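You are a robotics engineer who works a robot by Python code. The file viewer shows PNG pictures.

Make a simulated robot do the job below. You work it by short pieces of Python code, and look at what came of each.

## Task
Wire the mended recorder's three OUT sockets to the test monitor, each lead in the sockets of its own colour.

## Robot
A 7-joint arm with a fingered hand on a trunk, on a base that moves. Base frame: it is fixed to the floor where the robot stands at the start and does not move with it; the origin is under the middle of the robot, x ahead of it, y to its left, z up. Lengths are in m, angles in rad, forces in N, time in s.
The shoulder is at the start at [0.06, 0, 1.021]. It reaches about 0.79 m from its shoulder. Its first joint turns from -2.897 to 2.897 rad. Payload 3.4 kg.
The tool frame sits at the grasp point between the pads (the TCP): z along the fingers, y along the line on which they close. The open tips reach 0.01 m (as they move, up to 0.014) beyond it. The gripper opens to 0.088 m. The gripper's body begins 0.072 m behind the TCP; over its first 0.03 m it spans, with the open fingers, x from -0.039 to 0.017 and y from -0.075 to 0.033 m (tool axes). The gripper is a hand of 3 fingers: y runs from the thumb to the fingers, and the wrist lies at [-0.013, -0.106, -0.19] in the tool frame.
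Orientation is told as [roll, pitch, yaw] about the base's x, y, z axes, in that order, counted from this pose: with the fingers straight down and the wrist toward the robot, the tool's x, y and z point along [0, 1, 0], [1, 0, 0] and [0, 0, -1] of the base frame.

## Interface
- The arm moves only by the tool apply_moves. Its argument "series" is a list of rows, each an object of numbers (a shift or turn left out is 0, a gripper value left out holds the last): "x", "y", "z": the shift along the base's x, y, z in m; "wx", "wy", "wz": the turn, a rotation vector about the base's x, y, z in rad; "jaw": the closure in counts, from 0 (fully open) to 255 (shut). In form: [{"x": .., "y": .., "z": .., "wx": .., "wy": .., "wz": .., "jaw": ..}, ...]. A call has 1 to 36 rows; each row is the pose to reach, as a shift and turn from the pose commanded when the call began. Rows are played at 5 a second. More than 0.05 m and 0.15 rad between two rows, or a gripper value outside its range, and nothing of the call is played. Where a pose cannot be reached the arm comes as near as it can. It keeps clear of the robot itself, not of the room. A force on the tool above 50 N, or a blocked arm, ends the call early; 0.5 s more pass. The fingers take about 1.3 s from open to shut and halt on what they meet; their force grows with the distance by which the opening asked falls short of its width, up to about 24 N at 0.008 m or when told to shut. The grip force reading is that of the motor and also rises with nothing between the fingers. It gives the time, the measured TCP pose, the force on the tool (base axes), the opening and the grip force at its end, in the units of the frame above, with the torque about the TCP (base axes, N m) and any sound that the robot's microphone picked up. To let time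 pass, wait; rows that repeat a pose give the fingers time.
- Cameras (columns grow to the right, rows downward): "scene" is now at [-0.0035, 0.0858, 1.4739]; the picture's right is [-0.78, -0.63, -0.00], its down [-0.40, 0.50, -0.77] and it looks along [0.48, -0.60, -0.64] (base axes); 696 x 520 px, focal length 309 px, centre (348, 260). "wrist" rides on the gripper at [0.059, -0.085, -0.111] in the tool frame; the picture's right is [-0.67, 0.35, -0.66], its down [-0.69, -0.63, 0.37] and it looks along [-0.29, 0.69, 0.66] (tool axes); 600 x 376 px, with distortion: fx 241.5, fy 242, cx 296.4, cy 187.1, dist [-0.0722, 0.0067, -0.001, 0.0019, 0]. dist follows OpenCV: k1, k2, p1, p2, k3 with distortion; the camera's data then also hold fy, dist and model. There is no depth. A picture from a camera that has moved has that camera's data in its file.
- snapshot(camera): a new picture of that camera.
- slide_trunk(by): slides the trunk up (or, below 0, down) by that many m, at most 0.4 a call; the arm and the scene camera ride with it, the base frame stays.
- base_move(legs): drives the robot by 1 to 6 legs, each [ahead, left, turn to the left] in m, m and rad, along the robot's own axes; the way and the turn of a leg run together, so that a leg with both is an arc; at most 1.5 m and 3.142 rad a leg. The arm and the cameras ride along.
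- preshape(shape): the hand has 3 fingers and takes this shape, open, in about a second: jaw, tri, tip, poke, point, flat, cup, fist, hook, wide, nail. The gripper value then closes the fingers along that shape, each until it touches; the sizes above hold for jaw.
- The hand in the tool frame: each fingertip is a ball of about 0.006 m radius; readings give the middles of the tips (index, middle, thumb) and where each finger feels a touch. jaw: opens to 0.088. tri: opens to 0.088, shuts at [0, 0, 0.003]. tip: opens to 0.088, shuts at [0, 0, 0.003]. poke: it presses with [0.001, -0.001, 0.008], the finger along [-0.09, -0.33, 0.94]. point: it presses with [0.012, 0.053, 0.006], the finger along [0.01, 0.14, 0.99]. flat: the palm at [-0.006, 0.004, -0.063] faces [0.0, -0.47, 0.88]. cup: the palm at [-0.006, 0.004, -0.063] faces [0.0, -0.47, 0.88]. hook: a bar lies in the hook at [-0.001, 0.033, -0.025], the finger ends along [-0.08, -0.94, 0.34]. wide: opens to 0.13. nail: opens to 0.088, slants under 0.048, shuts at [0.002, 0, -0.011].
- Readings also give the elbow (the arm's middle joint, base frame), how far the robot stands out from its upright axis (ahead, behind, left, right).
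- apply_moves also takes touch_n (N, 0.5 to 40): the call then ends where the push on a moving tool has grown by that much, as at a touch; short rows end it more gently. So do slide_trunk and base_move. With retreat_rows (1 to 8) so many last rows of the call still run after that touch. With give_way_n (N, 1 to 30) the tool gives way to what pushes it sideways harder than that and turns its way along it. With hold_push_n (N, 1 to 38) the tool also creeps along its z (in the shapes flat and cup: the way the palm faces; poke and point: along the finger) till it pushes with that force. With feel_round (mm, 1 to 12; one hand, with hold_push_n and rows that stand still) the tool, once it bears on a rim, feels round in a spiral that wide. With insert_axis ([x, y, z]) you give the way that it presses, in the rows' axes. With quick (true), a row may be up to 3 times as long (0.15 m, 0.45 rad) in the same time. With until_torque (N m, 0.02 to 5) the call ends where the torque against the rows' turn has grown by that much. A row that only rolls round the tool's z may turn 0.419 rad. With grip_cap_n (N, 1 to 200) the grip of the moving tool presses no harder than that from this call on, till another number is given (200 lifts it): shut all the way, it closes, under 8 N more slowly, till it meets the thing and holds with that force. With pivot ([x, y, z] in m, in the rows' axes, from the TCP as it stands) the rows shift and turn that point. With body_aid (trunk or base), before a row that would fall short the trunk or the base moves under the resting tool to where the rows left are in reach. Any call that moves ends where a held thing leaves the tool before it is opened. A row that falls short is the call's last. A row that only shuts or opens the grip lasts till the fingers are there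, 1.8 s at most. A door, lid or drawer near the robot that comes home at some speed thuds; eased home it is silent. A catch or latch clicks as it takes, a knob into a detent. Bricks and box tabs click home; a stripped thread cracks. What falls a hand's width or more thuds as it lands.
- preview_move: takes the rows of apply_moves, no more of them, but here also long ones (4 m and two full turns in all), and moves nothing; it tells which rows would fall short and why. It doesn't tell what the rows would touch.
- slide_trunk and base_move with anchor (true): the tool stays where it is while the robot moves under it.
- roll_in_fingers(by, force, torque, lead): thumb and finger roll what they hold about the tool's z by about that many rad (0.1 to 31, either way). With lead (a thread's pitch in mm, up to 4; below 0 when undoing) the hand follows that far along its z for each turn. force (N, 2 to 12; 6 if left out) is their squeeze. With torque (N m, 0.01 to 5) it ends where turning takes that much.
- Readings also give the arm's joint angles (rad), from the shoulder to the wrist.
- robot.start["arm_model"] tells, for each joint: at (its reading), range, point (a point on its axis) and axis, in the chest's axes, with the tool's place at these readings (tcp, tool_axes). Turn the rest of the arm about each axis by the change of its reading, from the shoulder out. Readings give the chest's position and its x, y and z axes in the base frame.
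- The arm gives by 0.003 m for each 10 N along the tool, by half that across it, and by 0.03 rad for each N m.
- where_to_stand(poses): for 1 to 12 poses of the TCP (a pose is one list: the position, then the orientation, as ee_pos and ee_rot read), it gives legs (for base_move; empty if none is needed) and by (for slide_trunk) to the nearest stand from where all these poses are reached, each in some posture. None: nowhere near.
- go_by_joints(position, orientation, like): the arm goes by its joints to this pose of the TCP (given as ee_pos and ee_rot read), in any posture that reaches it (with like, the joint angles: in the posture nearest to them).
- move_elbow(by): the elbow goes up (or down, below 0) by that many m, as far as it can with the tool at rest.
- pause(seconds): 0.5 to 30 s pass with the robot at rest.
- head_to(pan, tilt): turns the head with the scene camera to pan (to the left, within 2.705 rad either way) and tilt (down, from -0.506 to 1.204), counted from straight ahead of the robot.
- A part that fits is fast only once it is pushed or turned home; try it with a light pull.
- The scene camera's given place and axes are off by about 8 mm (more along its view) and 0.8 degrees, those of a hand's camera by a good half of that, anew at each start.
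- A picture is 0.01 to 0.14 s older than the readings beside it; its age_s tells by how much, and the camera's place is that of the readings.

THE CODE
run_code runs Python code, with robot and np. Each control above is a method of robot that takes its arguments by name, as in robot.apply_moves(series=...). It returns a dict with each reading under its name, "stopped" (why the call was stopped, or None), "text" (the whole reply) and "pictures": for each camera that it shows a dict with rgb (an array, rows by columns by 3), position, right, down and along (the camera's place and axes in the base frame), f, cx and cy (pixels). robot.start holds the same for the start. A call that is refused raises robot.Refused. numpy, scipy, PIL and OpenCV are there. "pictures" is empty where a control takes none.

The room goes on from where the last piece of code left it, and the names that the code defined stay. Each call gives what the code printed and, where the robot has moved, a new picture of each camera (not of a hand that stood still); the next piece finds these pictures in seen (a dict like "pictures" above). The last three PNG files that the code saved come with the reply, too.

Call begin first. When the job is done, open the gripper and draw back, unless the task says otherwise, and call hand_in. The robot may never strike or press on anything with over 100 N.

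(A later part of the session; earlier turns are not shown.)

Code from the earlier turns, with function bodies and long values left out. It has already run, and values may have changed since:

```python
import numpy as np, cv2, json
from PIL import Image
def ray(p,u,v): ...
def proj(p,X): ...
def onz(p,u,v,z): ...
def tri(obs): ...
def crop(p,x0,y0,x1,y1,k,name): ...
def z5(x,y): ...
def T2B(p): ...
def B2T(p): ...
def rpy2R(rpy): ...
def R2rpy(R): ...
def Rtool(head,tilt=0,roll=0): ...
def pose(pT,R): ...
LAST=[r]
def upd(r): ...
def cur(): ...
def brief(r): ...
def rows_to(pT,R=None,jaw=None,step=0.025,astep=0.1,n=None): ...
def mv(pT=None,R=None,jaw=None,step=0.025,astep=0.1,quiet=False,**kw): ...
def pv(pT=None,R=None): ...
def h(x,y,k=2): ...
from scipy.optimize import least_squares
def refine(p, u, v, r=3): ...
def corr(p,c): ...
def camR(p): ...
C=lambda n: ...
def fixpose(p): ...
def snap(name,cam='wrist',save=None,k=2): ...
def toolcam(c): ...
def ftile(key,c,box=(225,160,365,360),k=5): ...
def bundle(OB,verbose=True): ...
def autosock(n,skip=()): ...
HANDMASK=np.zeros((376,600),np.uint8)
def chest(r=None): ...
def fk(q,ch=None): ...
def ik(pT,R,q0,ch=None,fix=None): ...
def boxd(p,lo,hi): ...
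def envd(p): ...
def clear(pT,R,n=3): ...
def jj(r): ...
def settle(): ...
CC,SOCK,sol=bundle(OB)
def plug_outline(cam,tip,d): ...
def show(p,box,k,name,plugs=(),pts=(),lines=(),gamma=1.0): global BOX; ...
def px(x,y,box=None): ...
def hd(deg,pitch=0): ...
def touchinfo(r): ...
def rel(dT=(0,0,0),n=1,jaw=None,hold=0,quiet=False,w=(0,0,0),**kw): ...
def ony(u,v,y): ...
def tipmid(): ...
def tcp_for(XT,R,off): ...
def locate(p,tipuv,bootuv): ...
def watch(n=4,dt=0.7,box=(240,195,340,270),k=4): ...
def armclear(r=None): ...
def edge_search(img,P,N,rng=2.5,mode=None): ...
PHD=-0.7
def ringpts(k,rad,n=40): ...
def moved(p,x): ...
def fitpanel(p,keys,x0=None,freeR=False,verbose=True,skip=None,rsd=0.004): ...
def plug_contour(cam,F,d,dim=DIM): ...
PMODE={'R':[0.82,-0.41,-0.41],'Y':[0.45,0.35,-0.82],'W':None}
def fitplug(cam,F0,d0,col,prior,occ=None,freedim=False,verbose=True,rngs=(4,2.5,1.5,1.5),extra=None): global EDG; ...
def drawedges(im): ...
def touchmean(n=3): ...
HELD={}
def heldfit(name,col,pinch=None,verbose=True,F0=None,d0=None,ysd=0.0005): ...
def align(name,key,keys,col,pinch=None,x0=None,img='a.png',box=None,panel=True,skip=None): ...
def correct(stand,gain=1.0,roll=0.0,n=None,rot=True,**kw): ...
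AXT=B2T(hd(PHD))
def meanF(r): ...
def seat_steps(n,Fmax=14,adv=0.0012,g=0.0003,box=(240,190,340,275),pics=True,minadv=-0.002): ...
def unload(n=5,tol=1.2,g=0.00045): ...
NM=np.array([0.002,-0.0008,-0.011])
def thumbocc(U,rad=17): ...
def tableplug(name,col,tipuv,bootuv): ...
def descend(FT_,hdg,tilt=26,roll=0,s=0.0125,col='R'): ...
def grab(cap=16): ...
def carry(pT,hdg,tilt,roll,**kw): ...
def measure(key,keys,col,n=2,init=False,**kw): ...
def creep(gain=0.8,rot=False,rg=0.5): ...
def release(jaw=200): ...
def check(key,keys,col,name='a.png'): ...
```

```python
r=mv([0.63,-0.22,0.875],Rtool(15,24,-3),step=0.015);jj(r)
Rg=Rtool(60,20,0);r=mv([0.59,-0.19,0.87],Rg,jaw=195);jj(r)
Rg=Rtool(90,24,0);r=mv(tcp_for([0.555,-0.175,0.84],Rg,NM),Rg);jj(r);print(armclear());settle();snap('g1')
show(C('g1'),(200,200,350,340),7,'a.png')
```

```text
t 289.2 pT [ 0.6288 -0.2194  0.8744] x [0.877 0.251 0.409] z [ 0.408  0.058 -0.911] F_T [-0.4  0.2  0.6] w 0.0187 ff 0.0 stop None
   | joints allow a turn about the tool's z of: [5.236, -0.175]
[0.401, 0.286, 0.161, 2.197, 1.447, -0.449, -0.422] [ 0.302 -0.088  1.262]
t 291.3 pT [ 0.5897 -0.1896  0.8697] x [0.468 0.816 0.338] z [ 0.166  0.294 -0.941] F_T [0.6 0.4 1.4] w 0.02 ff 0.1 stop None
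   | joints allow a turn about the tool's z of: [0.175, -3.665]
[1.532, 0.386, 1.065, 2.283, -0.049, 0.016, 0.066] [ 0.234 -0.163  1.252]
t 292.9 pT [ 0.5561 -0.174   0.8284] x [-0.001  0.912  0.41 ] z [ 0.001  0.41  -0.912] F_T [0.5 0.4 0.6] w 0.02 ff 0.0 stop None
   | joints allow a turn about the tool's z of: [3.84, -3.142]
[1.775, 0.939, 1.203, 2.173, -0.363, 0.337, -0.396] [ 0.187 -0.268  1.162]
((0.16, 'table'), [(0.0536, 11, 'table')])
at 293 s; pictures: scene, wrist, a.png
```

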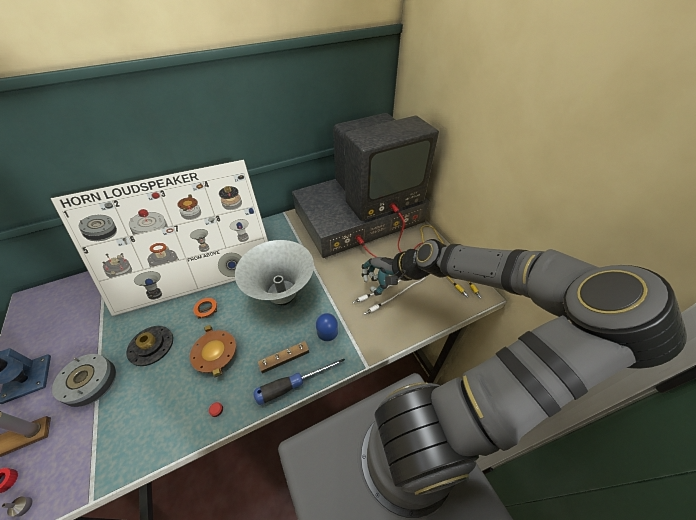

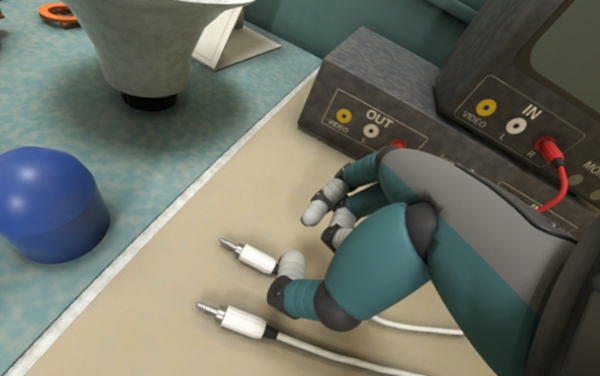

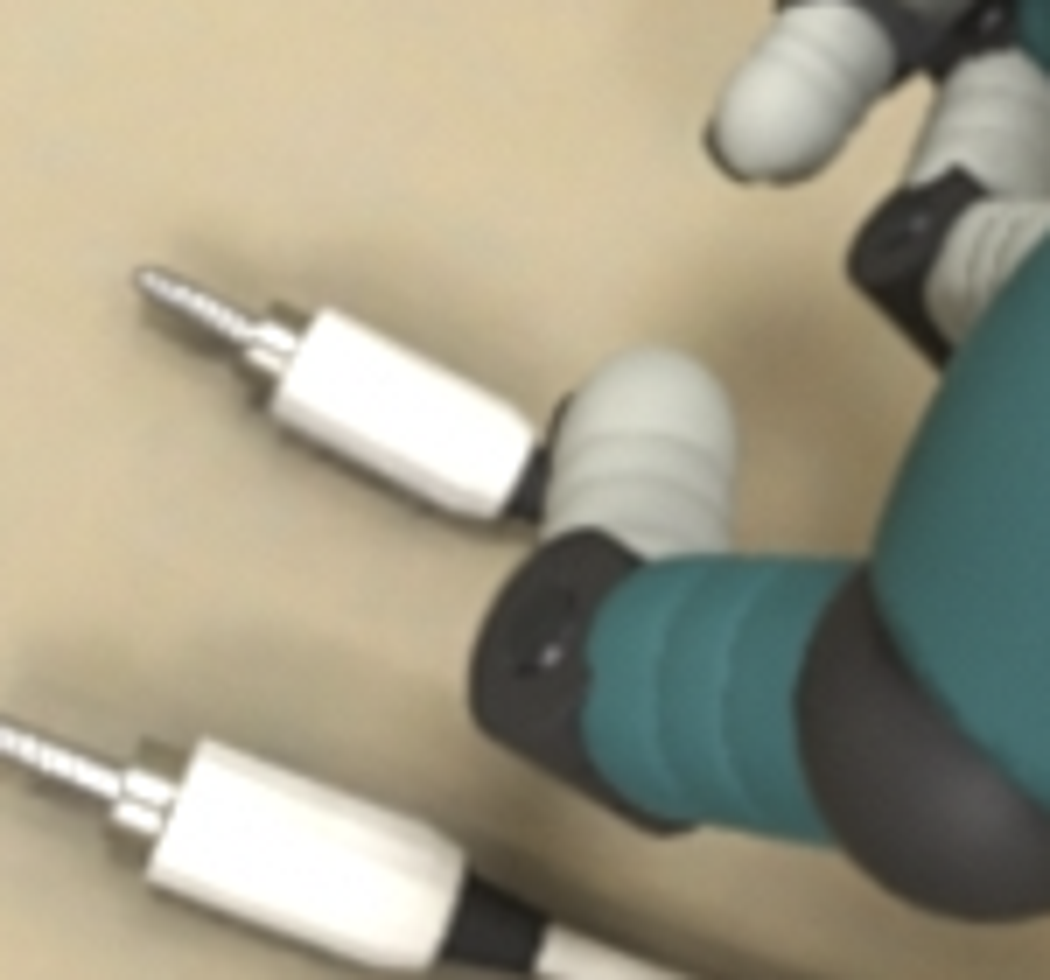

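```python
PMODE['W']=[0.4,0.5,0.77]
F1,h1=tableplug('g1','W',px(135,273),px(580,518))
Ft,hdg=tableplug('g1','W',(196,304),px(541,953))
r=rel(jaw=204,hold=2,quiet=True)
Rg=descend(Ft,hdg,col='W')
```

```text
tip [ 0.5556 -0.1291  0.788 ] len 0.0516 heading 90.1
plug F [ 0.4663 -0.337   0.788 ] d [0.342 0.94  0.   ] ddim [ 0.05 -0.09] rms 0.09 n 54 sd [0.0001 0.0001 0.0001 0.0079 0.003 ]
front [ 0.556  -0.1478  0.788 ] heading 90.95181814515504
tip [ 0.512 -0.141  0.788] len 0.0526 heading 96.7
plug F [ 0.4235 -0.3324  0.788 ] d [0.241 0.971 0.   ] ddim [ 0.11 -0.07] rms 0.1 n 58 sd [0.0001 0.0001 0.0001 0.0057 0.003 ]
front [ 0.5144 -0.1589  0.788 ] heading 97.01998507764378
[1.873, 1.07, 1.168, 2.217, -0.428, 0.412, -0.562] [ 0.16  -0.287  1.135]
plug F [ 0.4231 -0.333   0.788 ] d [0.241 0.971 0.   ] ddim [0.13 0.04] rms 0.14 n 29 sd [0.0001 0.0001 0.0001 0.0154 0.0043]
t 300.2 pT [ 0.5158 -0.1692  0.7784] x [-0.107  0.891  0.441] z [-0.055  0.438 -0.897] F_T [0.9 0.5 1.4] w 0.0178 ff 0.0 stop stopped in row 7: the force on the tool changed by as much as was asked; the commanded pose now lies on the row's line, as far along as the tool got
   | touch: [[-0.0019, 0.011, -0.0055], -, -]
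   | joints allow a turn about the tool's z of: [4.189, -2.967]
   | stopped in row 7: the force on the tool changed by as much as was asked; the commanded pose now lies on the row's line, as far along as the tool got
tips [[0.0021, 0.0151, -0.0102], [-0.0067, -0.003, -0.0396], [0.0023, -0.0146, -0.0121]] touch [[-0.0019, 0.011, -0.0055], None, None] mean None
pinch [ 0.5154 -0.1723  0.7892] target [ 0.5157 -0.1719  0.788 ]
at 301 s; pictures: scene, wrist, a.png
```

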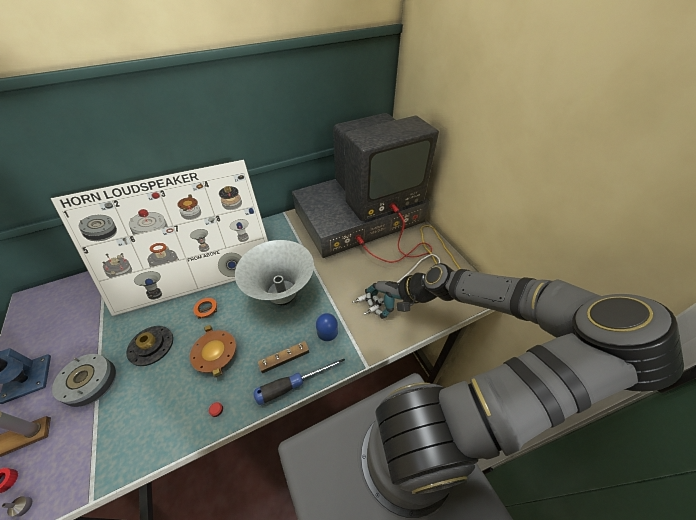

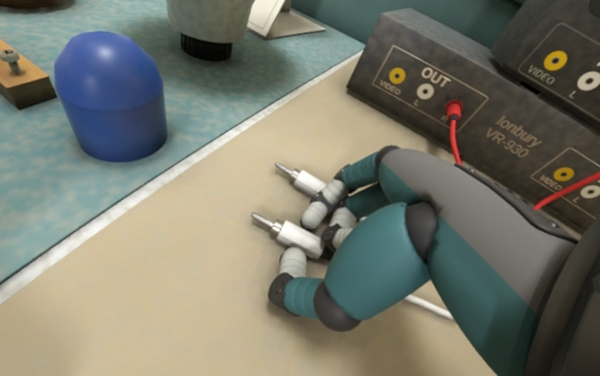

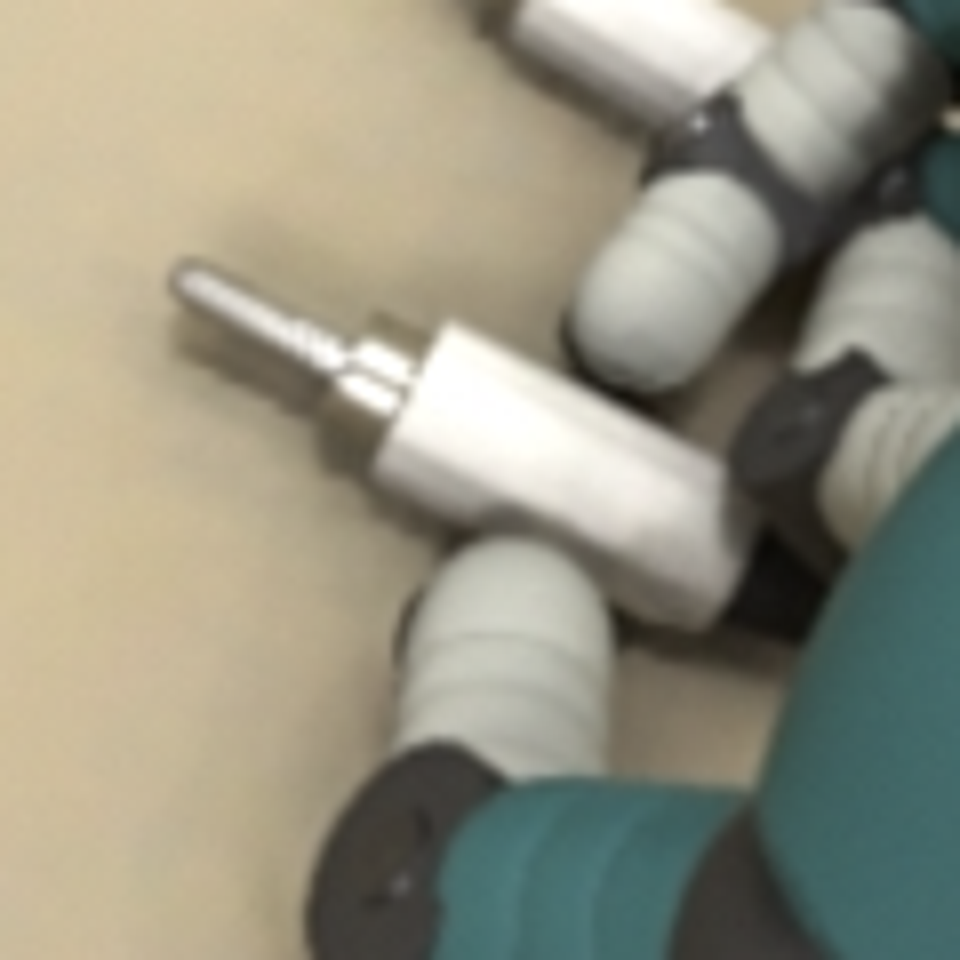

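```python
r=grab()
ims=[carry([0.53,-0.19,0.85],82,26,0),carry([0.59,-0.25,0.89],42,26,-6),carry([0.66,-0.3127,0.90],0,26,-15)]
Image.fromarray(np.hstack(ims)).save('b.png')
e,dW=measure('mW',['mY','mW'],'W',3,init=True)
```

```text
t 302.5 pT [ 0.5168 -0.1693  0.7783] x [-0.107  0.891  0.441] z [-0.055  0.438 -0.897] F_T [0.2 0.4 0.6] w 0.0068 ff 7.3 stop None
   | mean force: [-0.34, 0.07, 1.73]
   | touch: [[0.0015, 0.0041, -0.0101], -, [0.0017, -0.0079, -0.013]]
   | joints allow a turn about the tool's z of: [4.189, -2.967]
tips [[0.0039, 0.0074, -0.0112], [-0.0065, -0.0036, -0.0452], [0.0026, -0.0123, -0.0125]] touch [[0.0015, 0.0041, -0.0101], None, [0.0017, -0.0079, -0.013]] mean [-0.3 -0.1  1.7]
t 304.0 pT [ 0.5171 -0.1694  0.7881] x [-0.106  0.891  0.441] z [-0.054  0.438 -0.897] F_T [-0.2 -0.6  0.2] w 0.006 ff 6.9 stop None
   | touch: [[0.0038, 0.0042, -0.0115], -, [0.0022, -0.0074, -0.012]]
   | joints allow a turn about the tool's z of: [4.189, -2.967]
tips [[0.0034, 0.0065, -0.011], [-0.0073, -0.0017, -0.0483], [0.0021, -0.0115, -0.0125]] touch [[0.0038, 0.0042, -0.0115], None, [0.0022, -0.0074, -0.012]] mean None
at [ 0.531 -0.185  0.841] F [-0.5  0.5 -0.5] w 0.006 ff 7.2 [1.95, 0.881, 1.267, 2.281, -0.297, 0.297, -0.375] [ 0.15 -0.26  1.18] ((0.168, 'table'), [(0.0662, 11, 'table')])
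at [ 0.594 -0.25   0.878] F [-0.1  0.3  1. ] w 0.006 ff 6.7 [1.555, 0.386, 0.997, 2.314, 0.197, -0.229, 0.021] [ 0.23 -0.17  1.26] ((0.188, 'blue'), [(0.0995, 11, 'table')])
at [ 0.663 -0.314  0.89 ] F [-0.3 -0.3  0.1] w 0.006 ff 7.2 [0.777, 0.567, 0.534, 1.92, 1.3, -0.874, -0.414] [ 0.33 -0.16  1.23] ((0.114, 'horn'), [(0.063, 0, 'mon')])
plug F [ 0.0143 -0.0021 -0.0065] d [ 0.939 -0.062  0.338] ddim [-0.42 -0.03] rms 0.27 n 36 sd [0.0006 0.0007 0.0009 0.0088 0.0448]
panel dT mm [-0.7  -2.27 -1.28] rot [ 0.     -0.0007  0.0009] dR 0.01 sd [0.54 0.37 0.62] rms 0.07 n 80
socket - tip: ahead 44.3 left -2.5 up -2.3 mm; heading 6.0 pitch 5.6
at 313 s; pictures: scene, wrist, b.png, a.png
```

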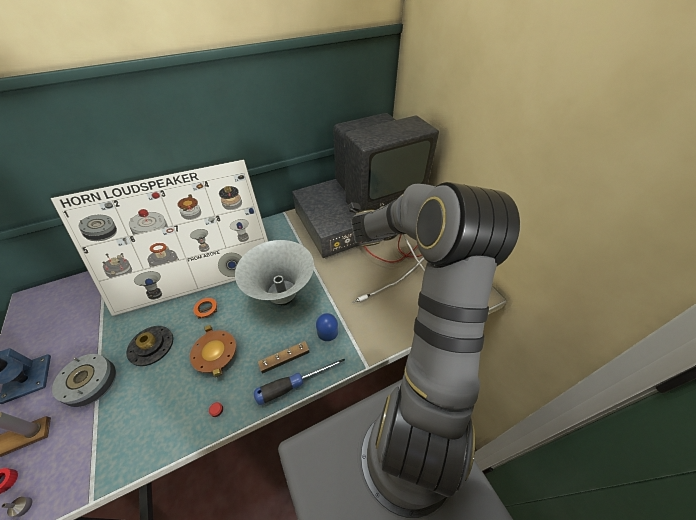

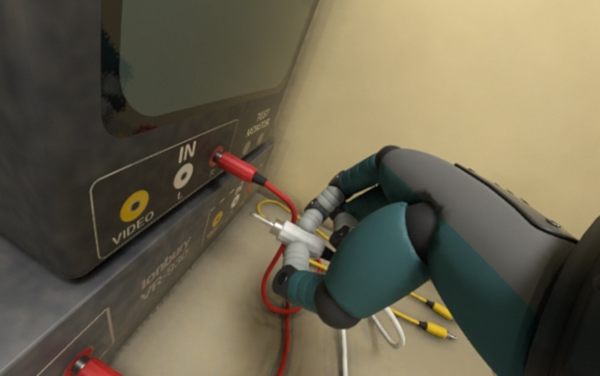

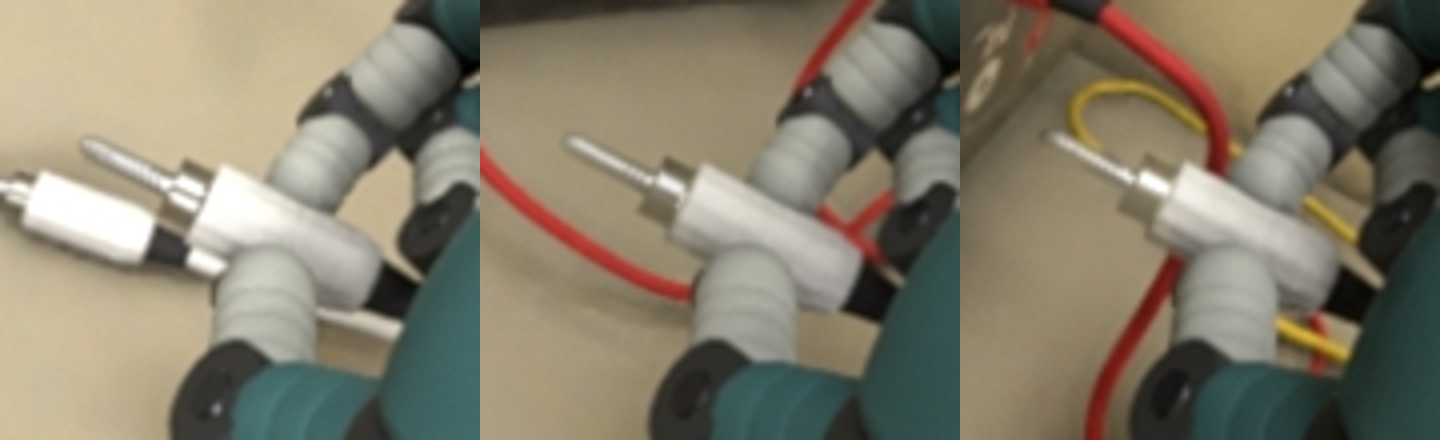

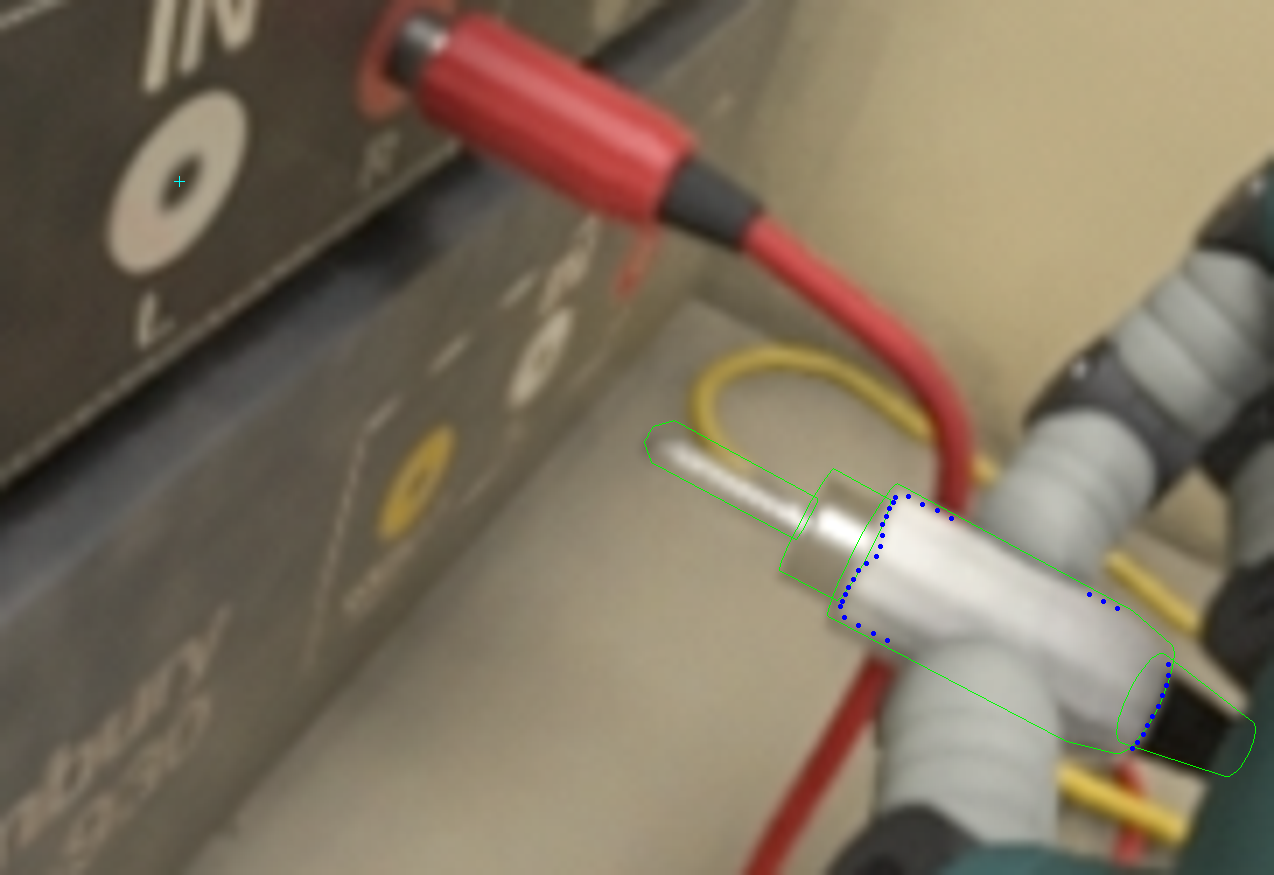

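```python
r=correct(0.014,gain=0.7,touch_n=3);jj(r)
e,dW=measure('mW',['mY','mW'],'W',3)
```

```text
clear there [(0.0329, 11, 'mon'), (0.0341, 0, 'mon')] seated [(0.0051, 11, 'mon'), (0.009, 10, 'mon')]
t 314.7 pT [ 0.6909 -0.3167  0.8898] x [0.93  0.048 0.366] z [ 0.365 -0.257 -0.895] F_T [-0.3  0.1 -1.2] w 0.006 ff 7.2 stop None
   | touch: [[0.004, 0.0043, -0.0112], -, [0.0015, -0.0069, -0.012]]
   | joints allow a turn about the tool's z of: [1.92, -3.84]
tips [[0.0034, 0.0065, -0.011], [-0.0073, -0.0017, -0.0483], [0.0021, -0.0115, -0.0125]] touch [[0.004, 0.0043, -0.0112], None, [0.0015, -0.0069, -0.012]] mean None
[0.695, 0.691, 0.539, 1.695, 1.47, -0.995, -0.614] [ 0.355 -0.158  1.206]
plug F [ 0.0144 -0.0019 -0.006 ] d [ 0.947 -0.051  0.318] ddim [-0.42 -0.08] rms 0.29 n 37 sd [0.0006 0.0007 0.0009 0.0095 0.0463]
panel dT mm [-0.17 -0.67 -0.4 ] rot [ 0.0003 -0.0025  0.0025] dR -0.03 sd [0.39 0.46 0.78] rms 0.11 n 80
socket - tip: ahead 14.2 left 0.3 up -1.3 mm; heading 1.7 pitch 3.0
at 316 s; pictures: scene, wrist, a.png
```

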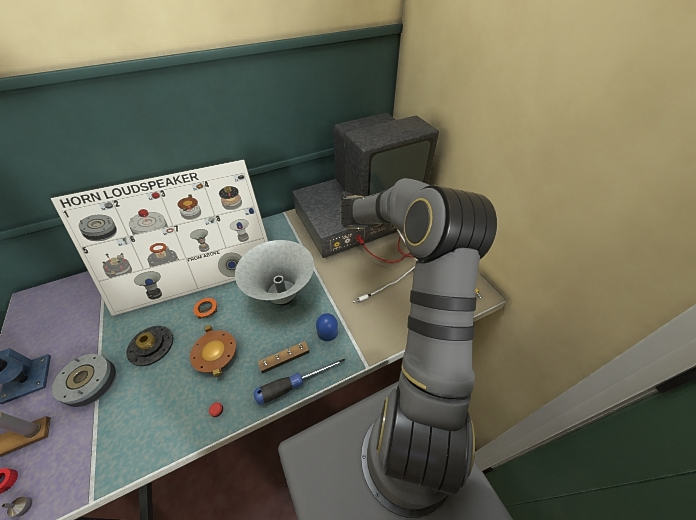

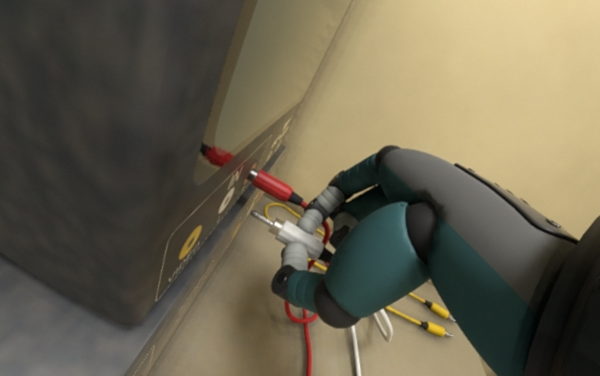

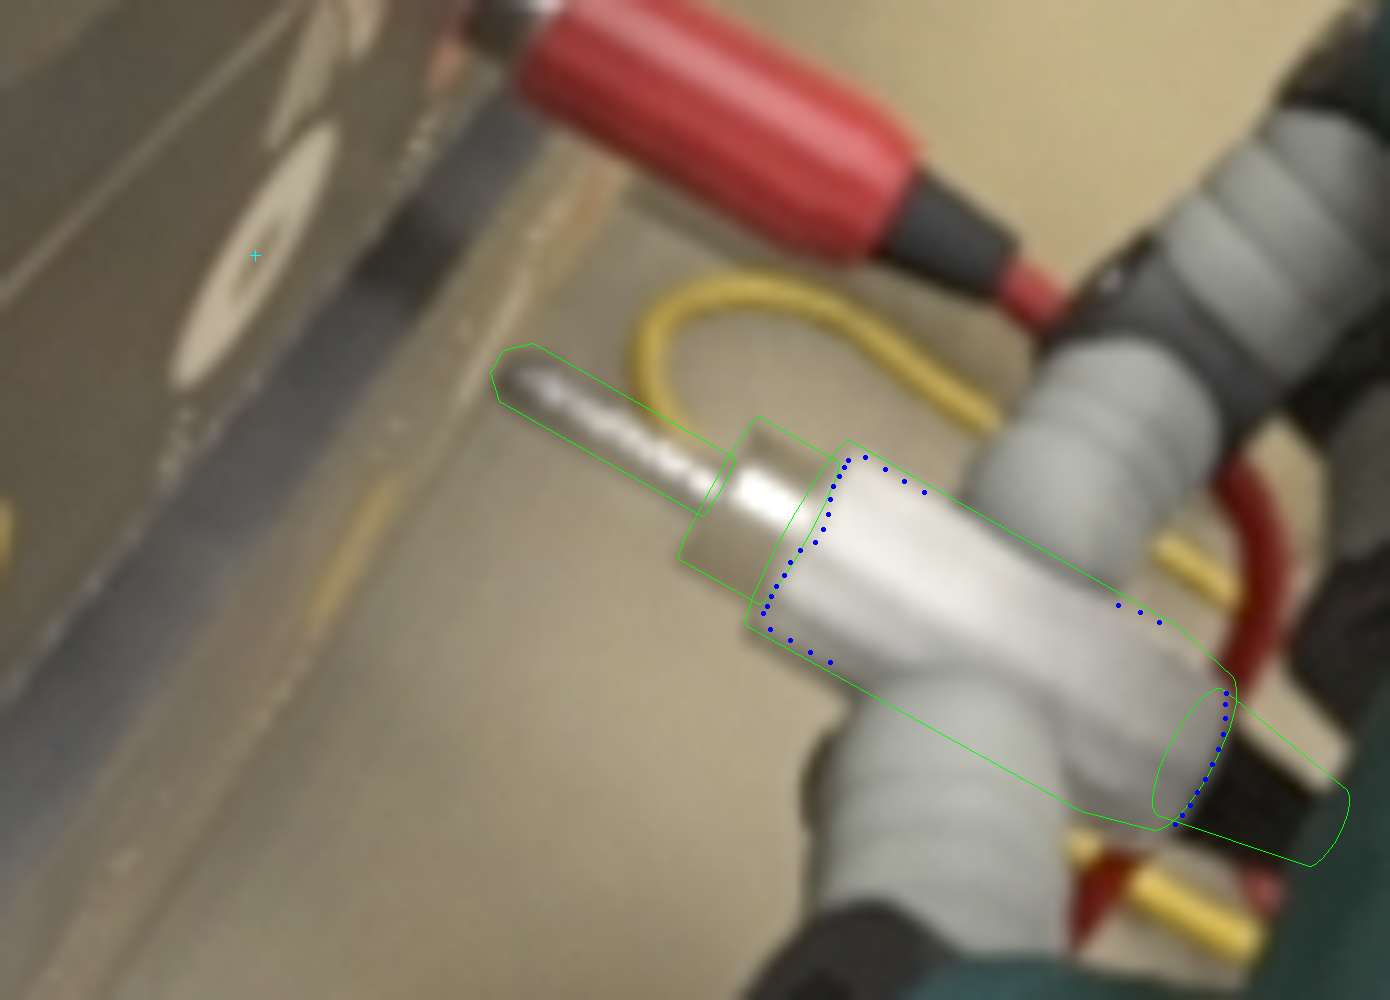

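```python
HELD['e'][1]-=0.0002
creep(0.7)
```

```text
clear there [(0.024, 11, 'mon'), (0.0278, 10, 'mon')] seated [(0.0062, 11, 'mon'), (0.01, 10, 'mon')]
t 320.5 pT [ 0.7091 -0.3168  0.8883] x [0.929 0.049 0.366] z [ 0.366 -0.259 -0.894] F_T [-0.   0.3  0.1] w 0.0059 ff 9.0 stop stopped in row 10: the force on the tool changed by as much as was asked; the commanded pose now lies on the row's line, as far along as the tool got
   | touch: [[0.0029, 0.0041, -0.0108], -, [0.0017, -0.0065, -0.011]]
   | joints allow a turn about the tool's z of: [1.396, -3.491]
   | stopped in row 10: the force on the tool changed by as much as was asked; the commanded pose now lies on the row's line, as far along as the tool got
tips [[0.0034, 0.0065, -0.011], [-0.0073, -0.0017, -0.0483], [0.0015, -0.0114, -0.0116]] touch [[0.0029, 0.0041, -0.0108], None, [0.0017, -0.0065, -0.011]] mean None
went [ 6.3542  0.1864 -0.7   ]
[-0.2288  0.2336 -0.18  ]
at 321 s; pictures: scene, wrist, a.png
```

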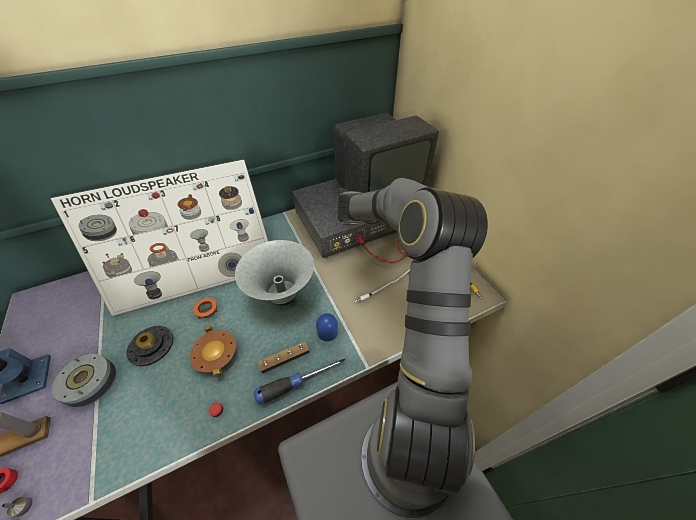

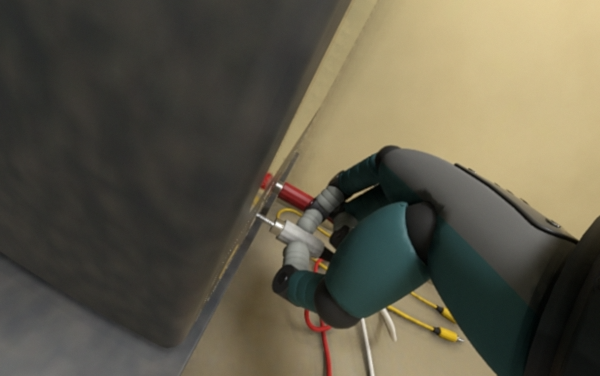

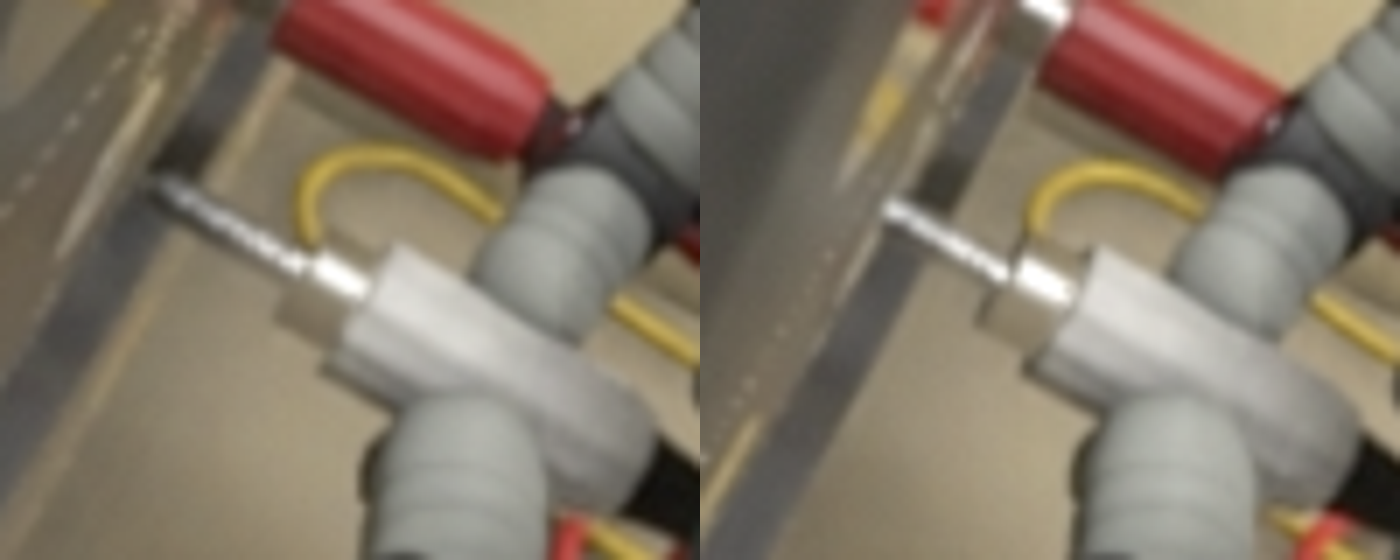

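```python
seat_steps(12,Fmax=17,adv=0.0018,g=0.00035);touchinfo(LAST[0]);print(B2T(LAST[0]['ft_torque']))
```

```text
0 step [ 1.8  0.1 -0.1] pT [ 0.7105 -0.317   0.8881] F [-2.7 -0.1 -0.1] ff 15.5 0.0023 0.0015 []
1 step [ 1.8 -0.1 -0. ] pT [ 0.7111 -0.3173  0.8895] F [-4.1 -0.7 -0.1] ff 15.8 0.0049 0.0015 []
2 step [ 1.8 -0.3 -0. ] pT [ 0.7132 -0.3173  0.8891] F [-3.7 -0.6 -0.2] ff 16.4 0.0049 0.0015 []
3 step [ 1.8 -0.3 -0.1] pT [ 0.7129 -0.3171  0.8888] F [-6.8  0.1 -0.2] ff 16.0 0.0049 0.0015 []
4 step [ 1.8 -0.  -0.1] pT [ 0.7166 -0.3186  0.8884] F [-9.3  0.6 -0.4] ff 15.6 0.0049 0.0015 []
5 step [ 1.8  0.2 -0.2] pT [ 0.7163 -0.3167  0.8881] F [-10.9   1.2  -0.3] ff 16.1 0.0049 0.0015 []
6 step [ 1.8  0.4 -0.1] pT [ 0.715  -0.3161  0.8892] F [-13.8   0.9   0.8] ff 16.0 0.0049 0.0015 []
7 step [1.  0.2 0.3] pT [ 0.7195 -0.317   0.8885] F [-9.7  0.8 -0.3] ff 16.1 0.0049 0.0028 []
8 step [ 1.8  0.2 -0.1] pT [ 0.7221 -0.3168  0.8891] F [-10.5   0.8  -0. ] ff 16.2 0.0049 0.0028 []
9 step [ 1.8  0.2 -0. ] pT [ 0.7208 -0.3169  0.8892] F [-13.8   1.3  -0.7] ff 15.5 0.0049 0.0028 []
10 step [ 1.   0.4 -0.2] pT [ 0.7213 -0.3169  0.8889] F [-15.8   1.3  -0.3] ff 16.1 0.0049 0.0028 []
11 step [ 0.4  0.4 -0.1] pT [ 0.7226 -0.3164  0.8885] F [-15.6   0.4  -1.4] ff 16.1 0.0049 0.0028 []
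tips [[0.0049, 0.0063, -0.0107], [-0.0073, -0.0017, -0.0483], [0.0028, -0.0114, -0.0129]] touch [[0.0041, 0.004, -0.0104], None, [0.0041, -0.007, -0.0108]] mean [-15.6   0.4  -1.4]
[ 0.0336 -0.1156  0.04  ]
at 332 s; pictures: scene, wrist, a.png
```

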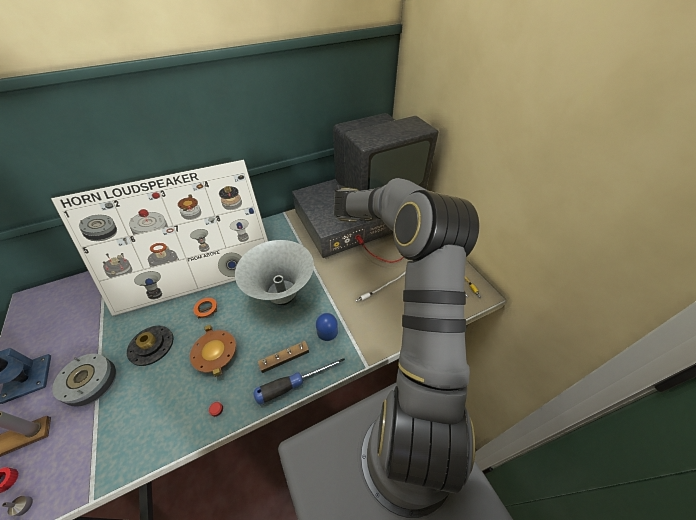

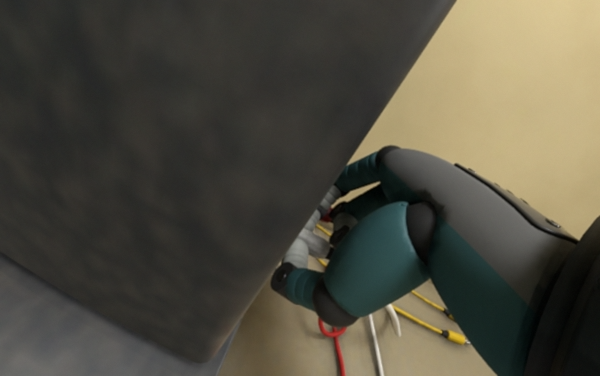

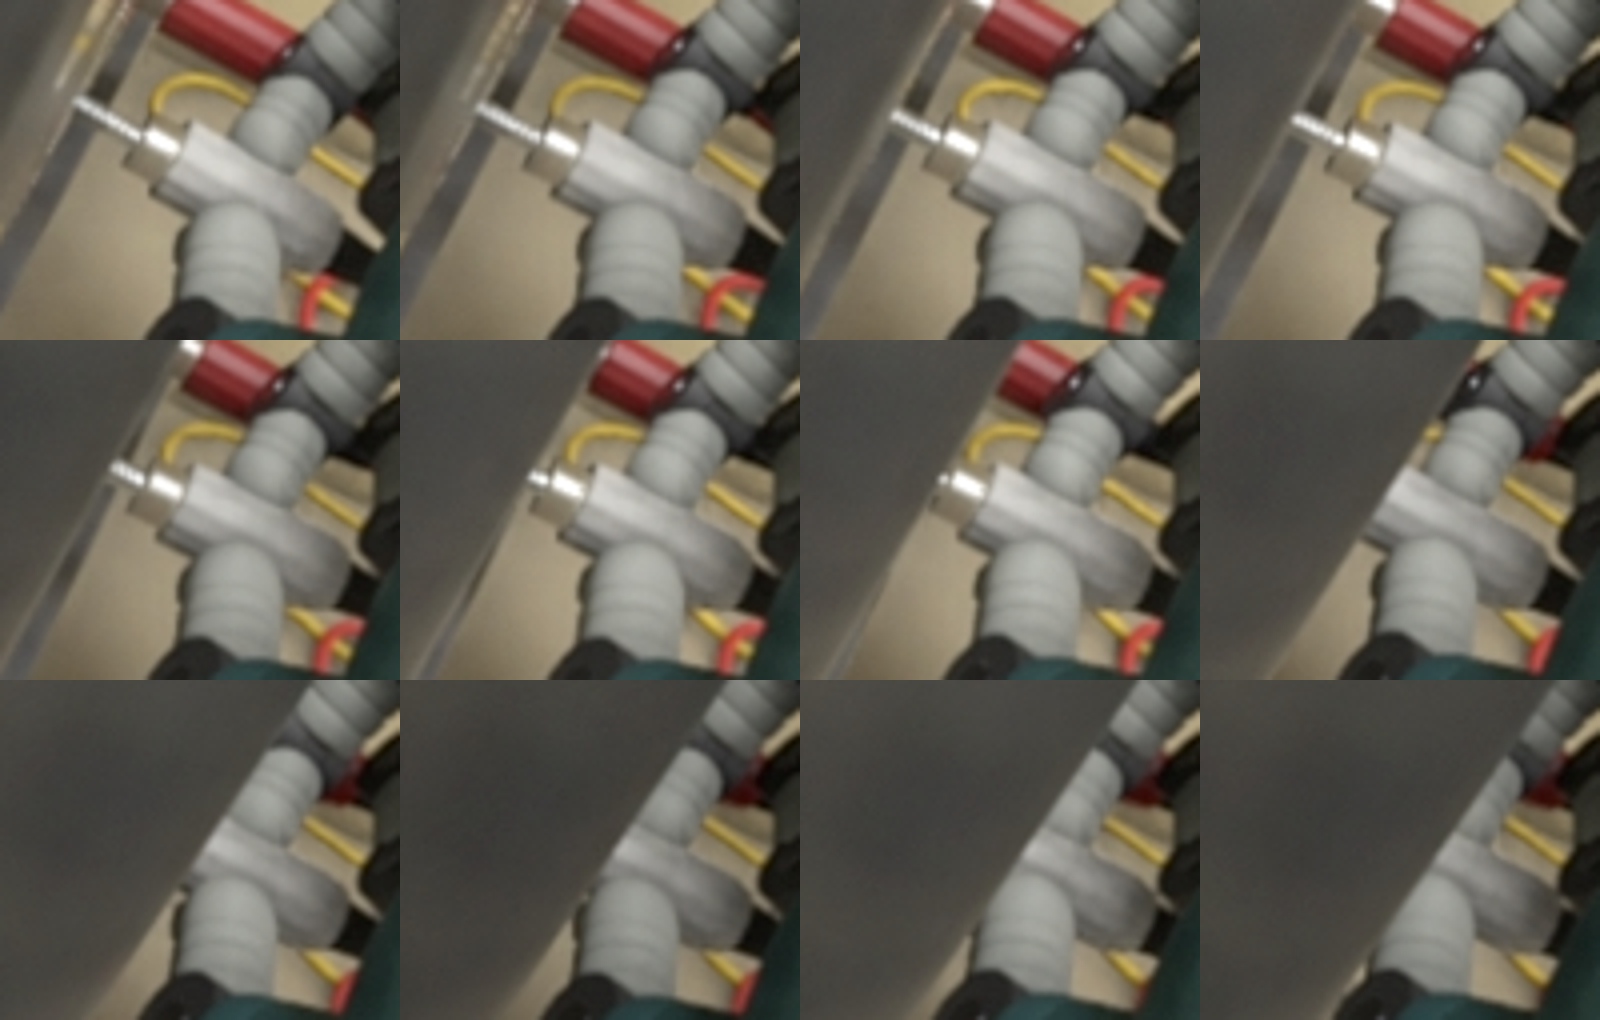

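```python
release(jaw=206);check('mW',['mY'],'W')
```

```text
unload [-4.7 -1.3  1. ] [ 0.7204 -0.3173  0.8883]
unload [-0.4 -1.   1.5] [ 0.7205 -0.3171  0.8887]
unload [ 1.5 -0.9  1.4] [ 0.7204 -0.3161  0.8899]
unload [ 1.5 -0.   1.3] [ 0.7203 -0.3167  0.8899]
unload [ 0.1 -0.3 -0.1] [ 0.7197 -0.3162  0.8896]
t 341.4 pT [ 0.7197 -0.3159  0.8899] x [0.929 0.05  0.366] z [ 0.367 -0.258 -0.894] F_T [-0.6 -0.1  1.2] w 0.0168 ff 0.0 stop None
   | mean force: [0.02, -0.09, 0.02]
   | touch: [[-0.0018, 0.0282, -0.0139], -, -]
   | joints allow a turn about the tool's z of: [1.222, -3.316]
tips [[0.0023, 0.0146, -0.0097], [-0.0069, -0.0039, -0.0416], [0.0023, -0.0151, -0.0104]] touch [[-0.0018, 0.0282, -0.0139], None, None] mean [ 0.1 -0.1  0. ]
panel dT mm [-0.05  0.28 -0.21] rot [ 0.0001 -0.0015  0.0001] dR 0.01 sd [0.59 1.84 2.37] rms 0.09 n 40
plug F [ 0.57   -0.5535  0.8998] d [ 0.92  -0.392  0.011] ddim [-0.21  0.05] rms 0.17 n 57 sd [0.0002 0.0005 0.0004 0.0083 0.0395]
barrel front to panel mm 5.0 dir [ 0.9993 -0.0366  0.011 ]
at 345 s; pictures: scene, wrist, a.png
```

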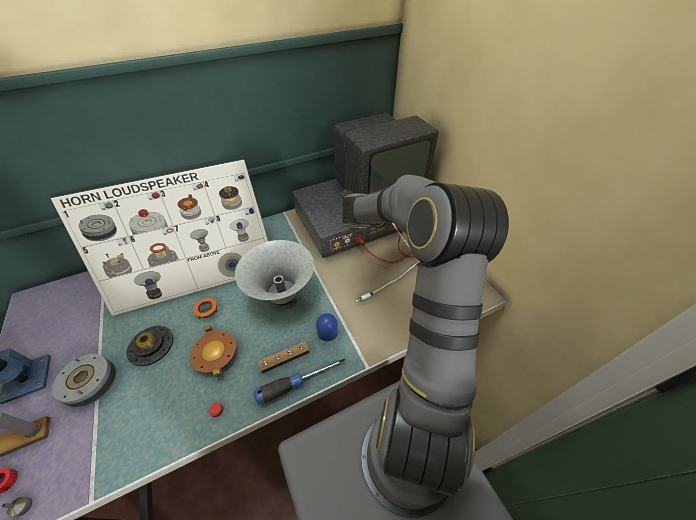

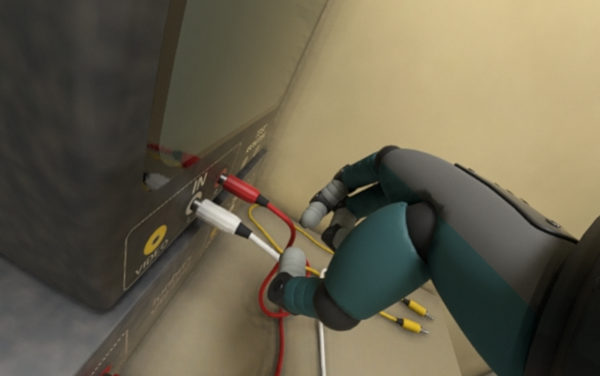

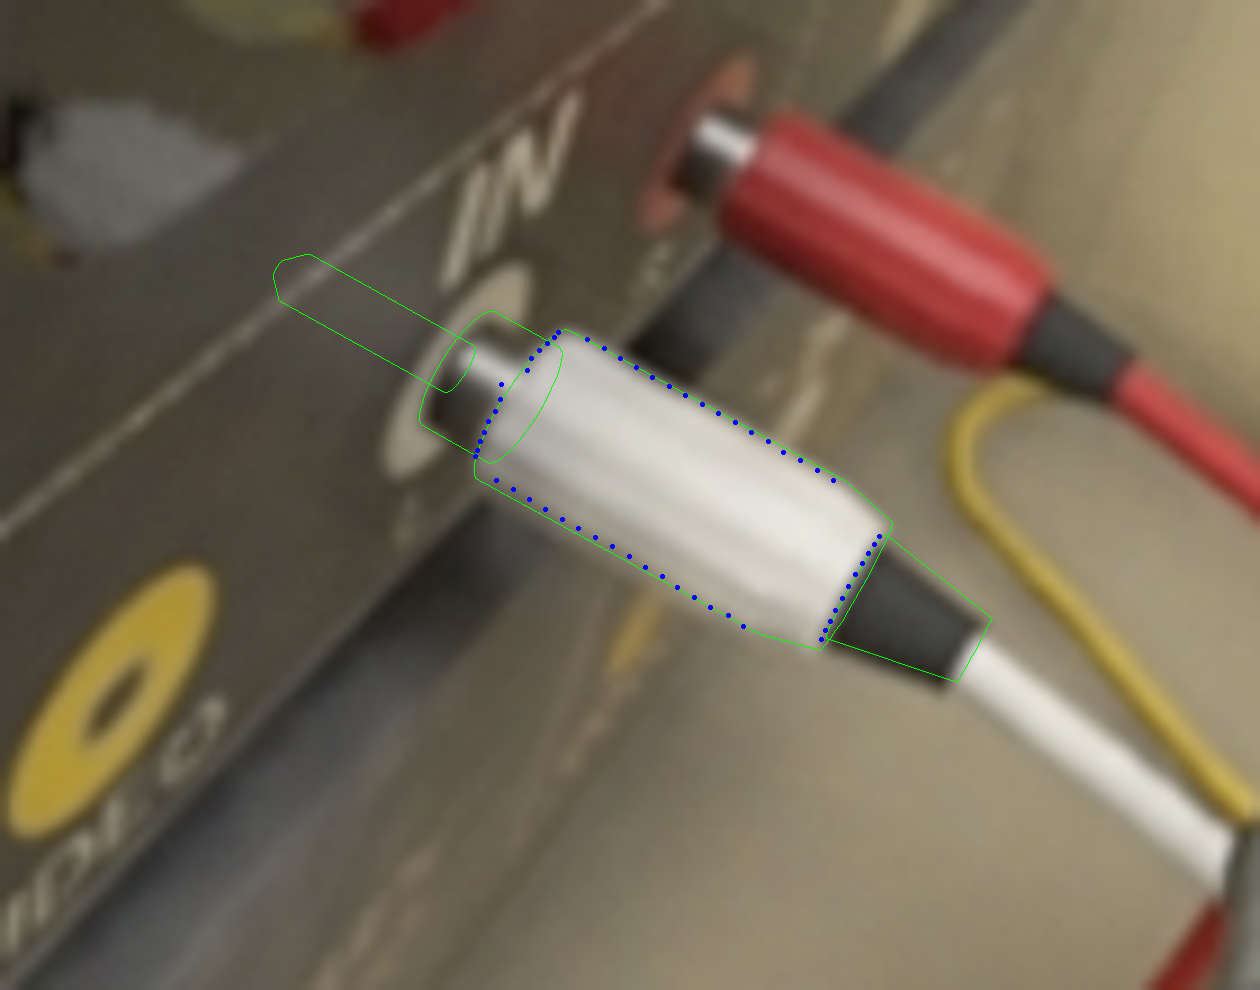

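```python
rim=[('w7',61,92),('w7',32,141),('w7',50,62),('w8',154,85),('w8',139,56),('w8',110,128),('w8',40,143),('w8',60,33),('w0',192,50),('w0',150,82),('w0',100,71),('w0',60,40)]
def rres(x): return [np.linalg.norm(B2T(onz(C(n),u,v,x[3]))[:2]-x[:2])-x[2] for n,u,v in rim]
so=least_squares(rres,[0.65,0.023,0.088,0.9]);print(so.x,so.fun.round(4))
r=mv([0.63,-0.28,0.93],Rtool(10,24,-8),step=0.015);jj(r)
Rg=Rtool(60,20,0);r=mv([0.58,-0.20,0.89],Rg,jaw=198);jj(r)
Rg=Rtool(90,24,0);r=mv(tcp_for([0.548,-0.18,0.84],Rg,NM),Rg);jj(r);print(armclear());settle();snap('g1')
show(C('g1'),(200,180,350,320),7,'a.png')
```

```text
[0.6561 0.0099 0.0805 0.901 ] [-0.0025 -0.007   0.0042  0.0021  0.0105 -0.0041 -0.0033 -0.0135  0.0044
 -0.0014  0.0048  0.006 ]
t 346.7 pT [ 0.6301 -0.2774  0.9297] x [0.892 0.209 0.401] z [ 0.421 -0.057 -0.905] F_T [0.8 0.5 0.1] w 0.0173 ff 0.1 stop None
   | joints allow a turn about the tool's z of: [5.236, -0.349]
[0.904, 0.257, 0.6, 2.1, 1.576, -0.579, -0.7] [ 0.273 -0.113  1.265]
t 348.9 pT [ 0.5776 -0.2022  0.8914] x [0.467 0.816 0.341] z [ 0.171  0.295 -0.94 ] F_T [-0.6  0.8  0.7] w 0.0187 ff 0.1 stop None
   | joints allow a turn about the tool's z of: [0.175, -3.665]
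[1.693, 0.295, 1.171, 2.29, 0.667, 0.115, -0.632] [ 0.221 -0.141  1.265]
t 350.5 pT [ 0.5501 -0.1766  0.8287] x [0.001 0.912 0.41 ] z [ 0.001  0.41  -0.912] F_T [-0.8  0.4  0.3] w 0.0187 ff 0.2 stop None
   | joints allow a turn about the tool's z of: [0.698, -3.142]
[1.656, 0.721, 1.023, 2.185, 0.396, 0.344, -1.054] [ 0.213 -0.236  1.203]
((0.157, 'table'), [(0.0539, 11, 'table')])
at 351 s; pictures: scene, wrist, a.png
```

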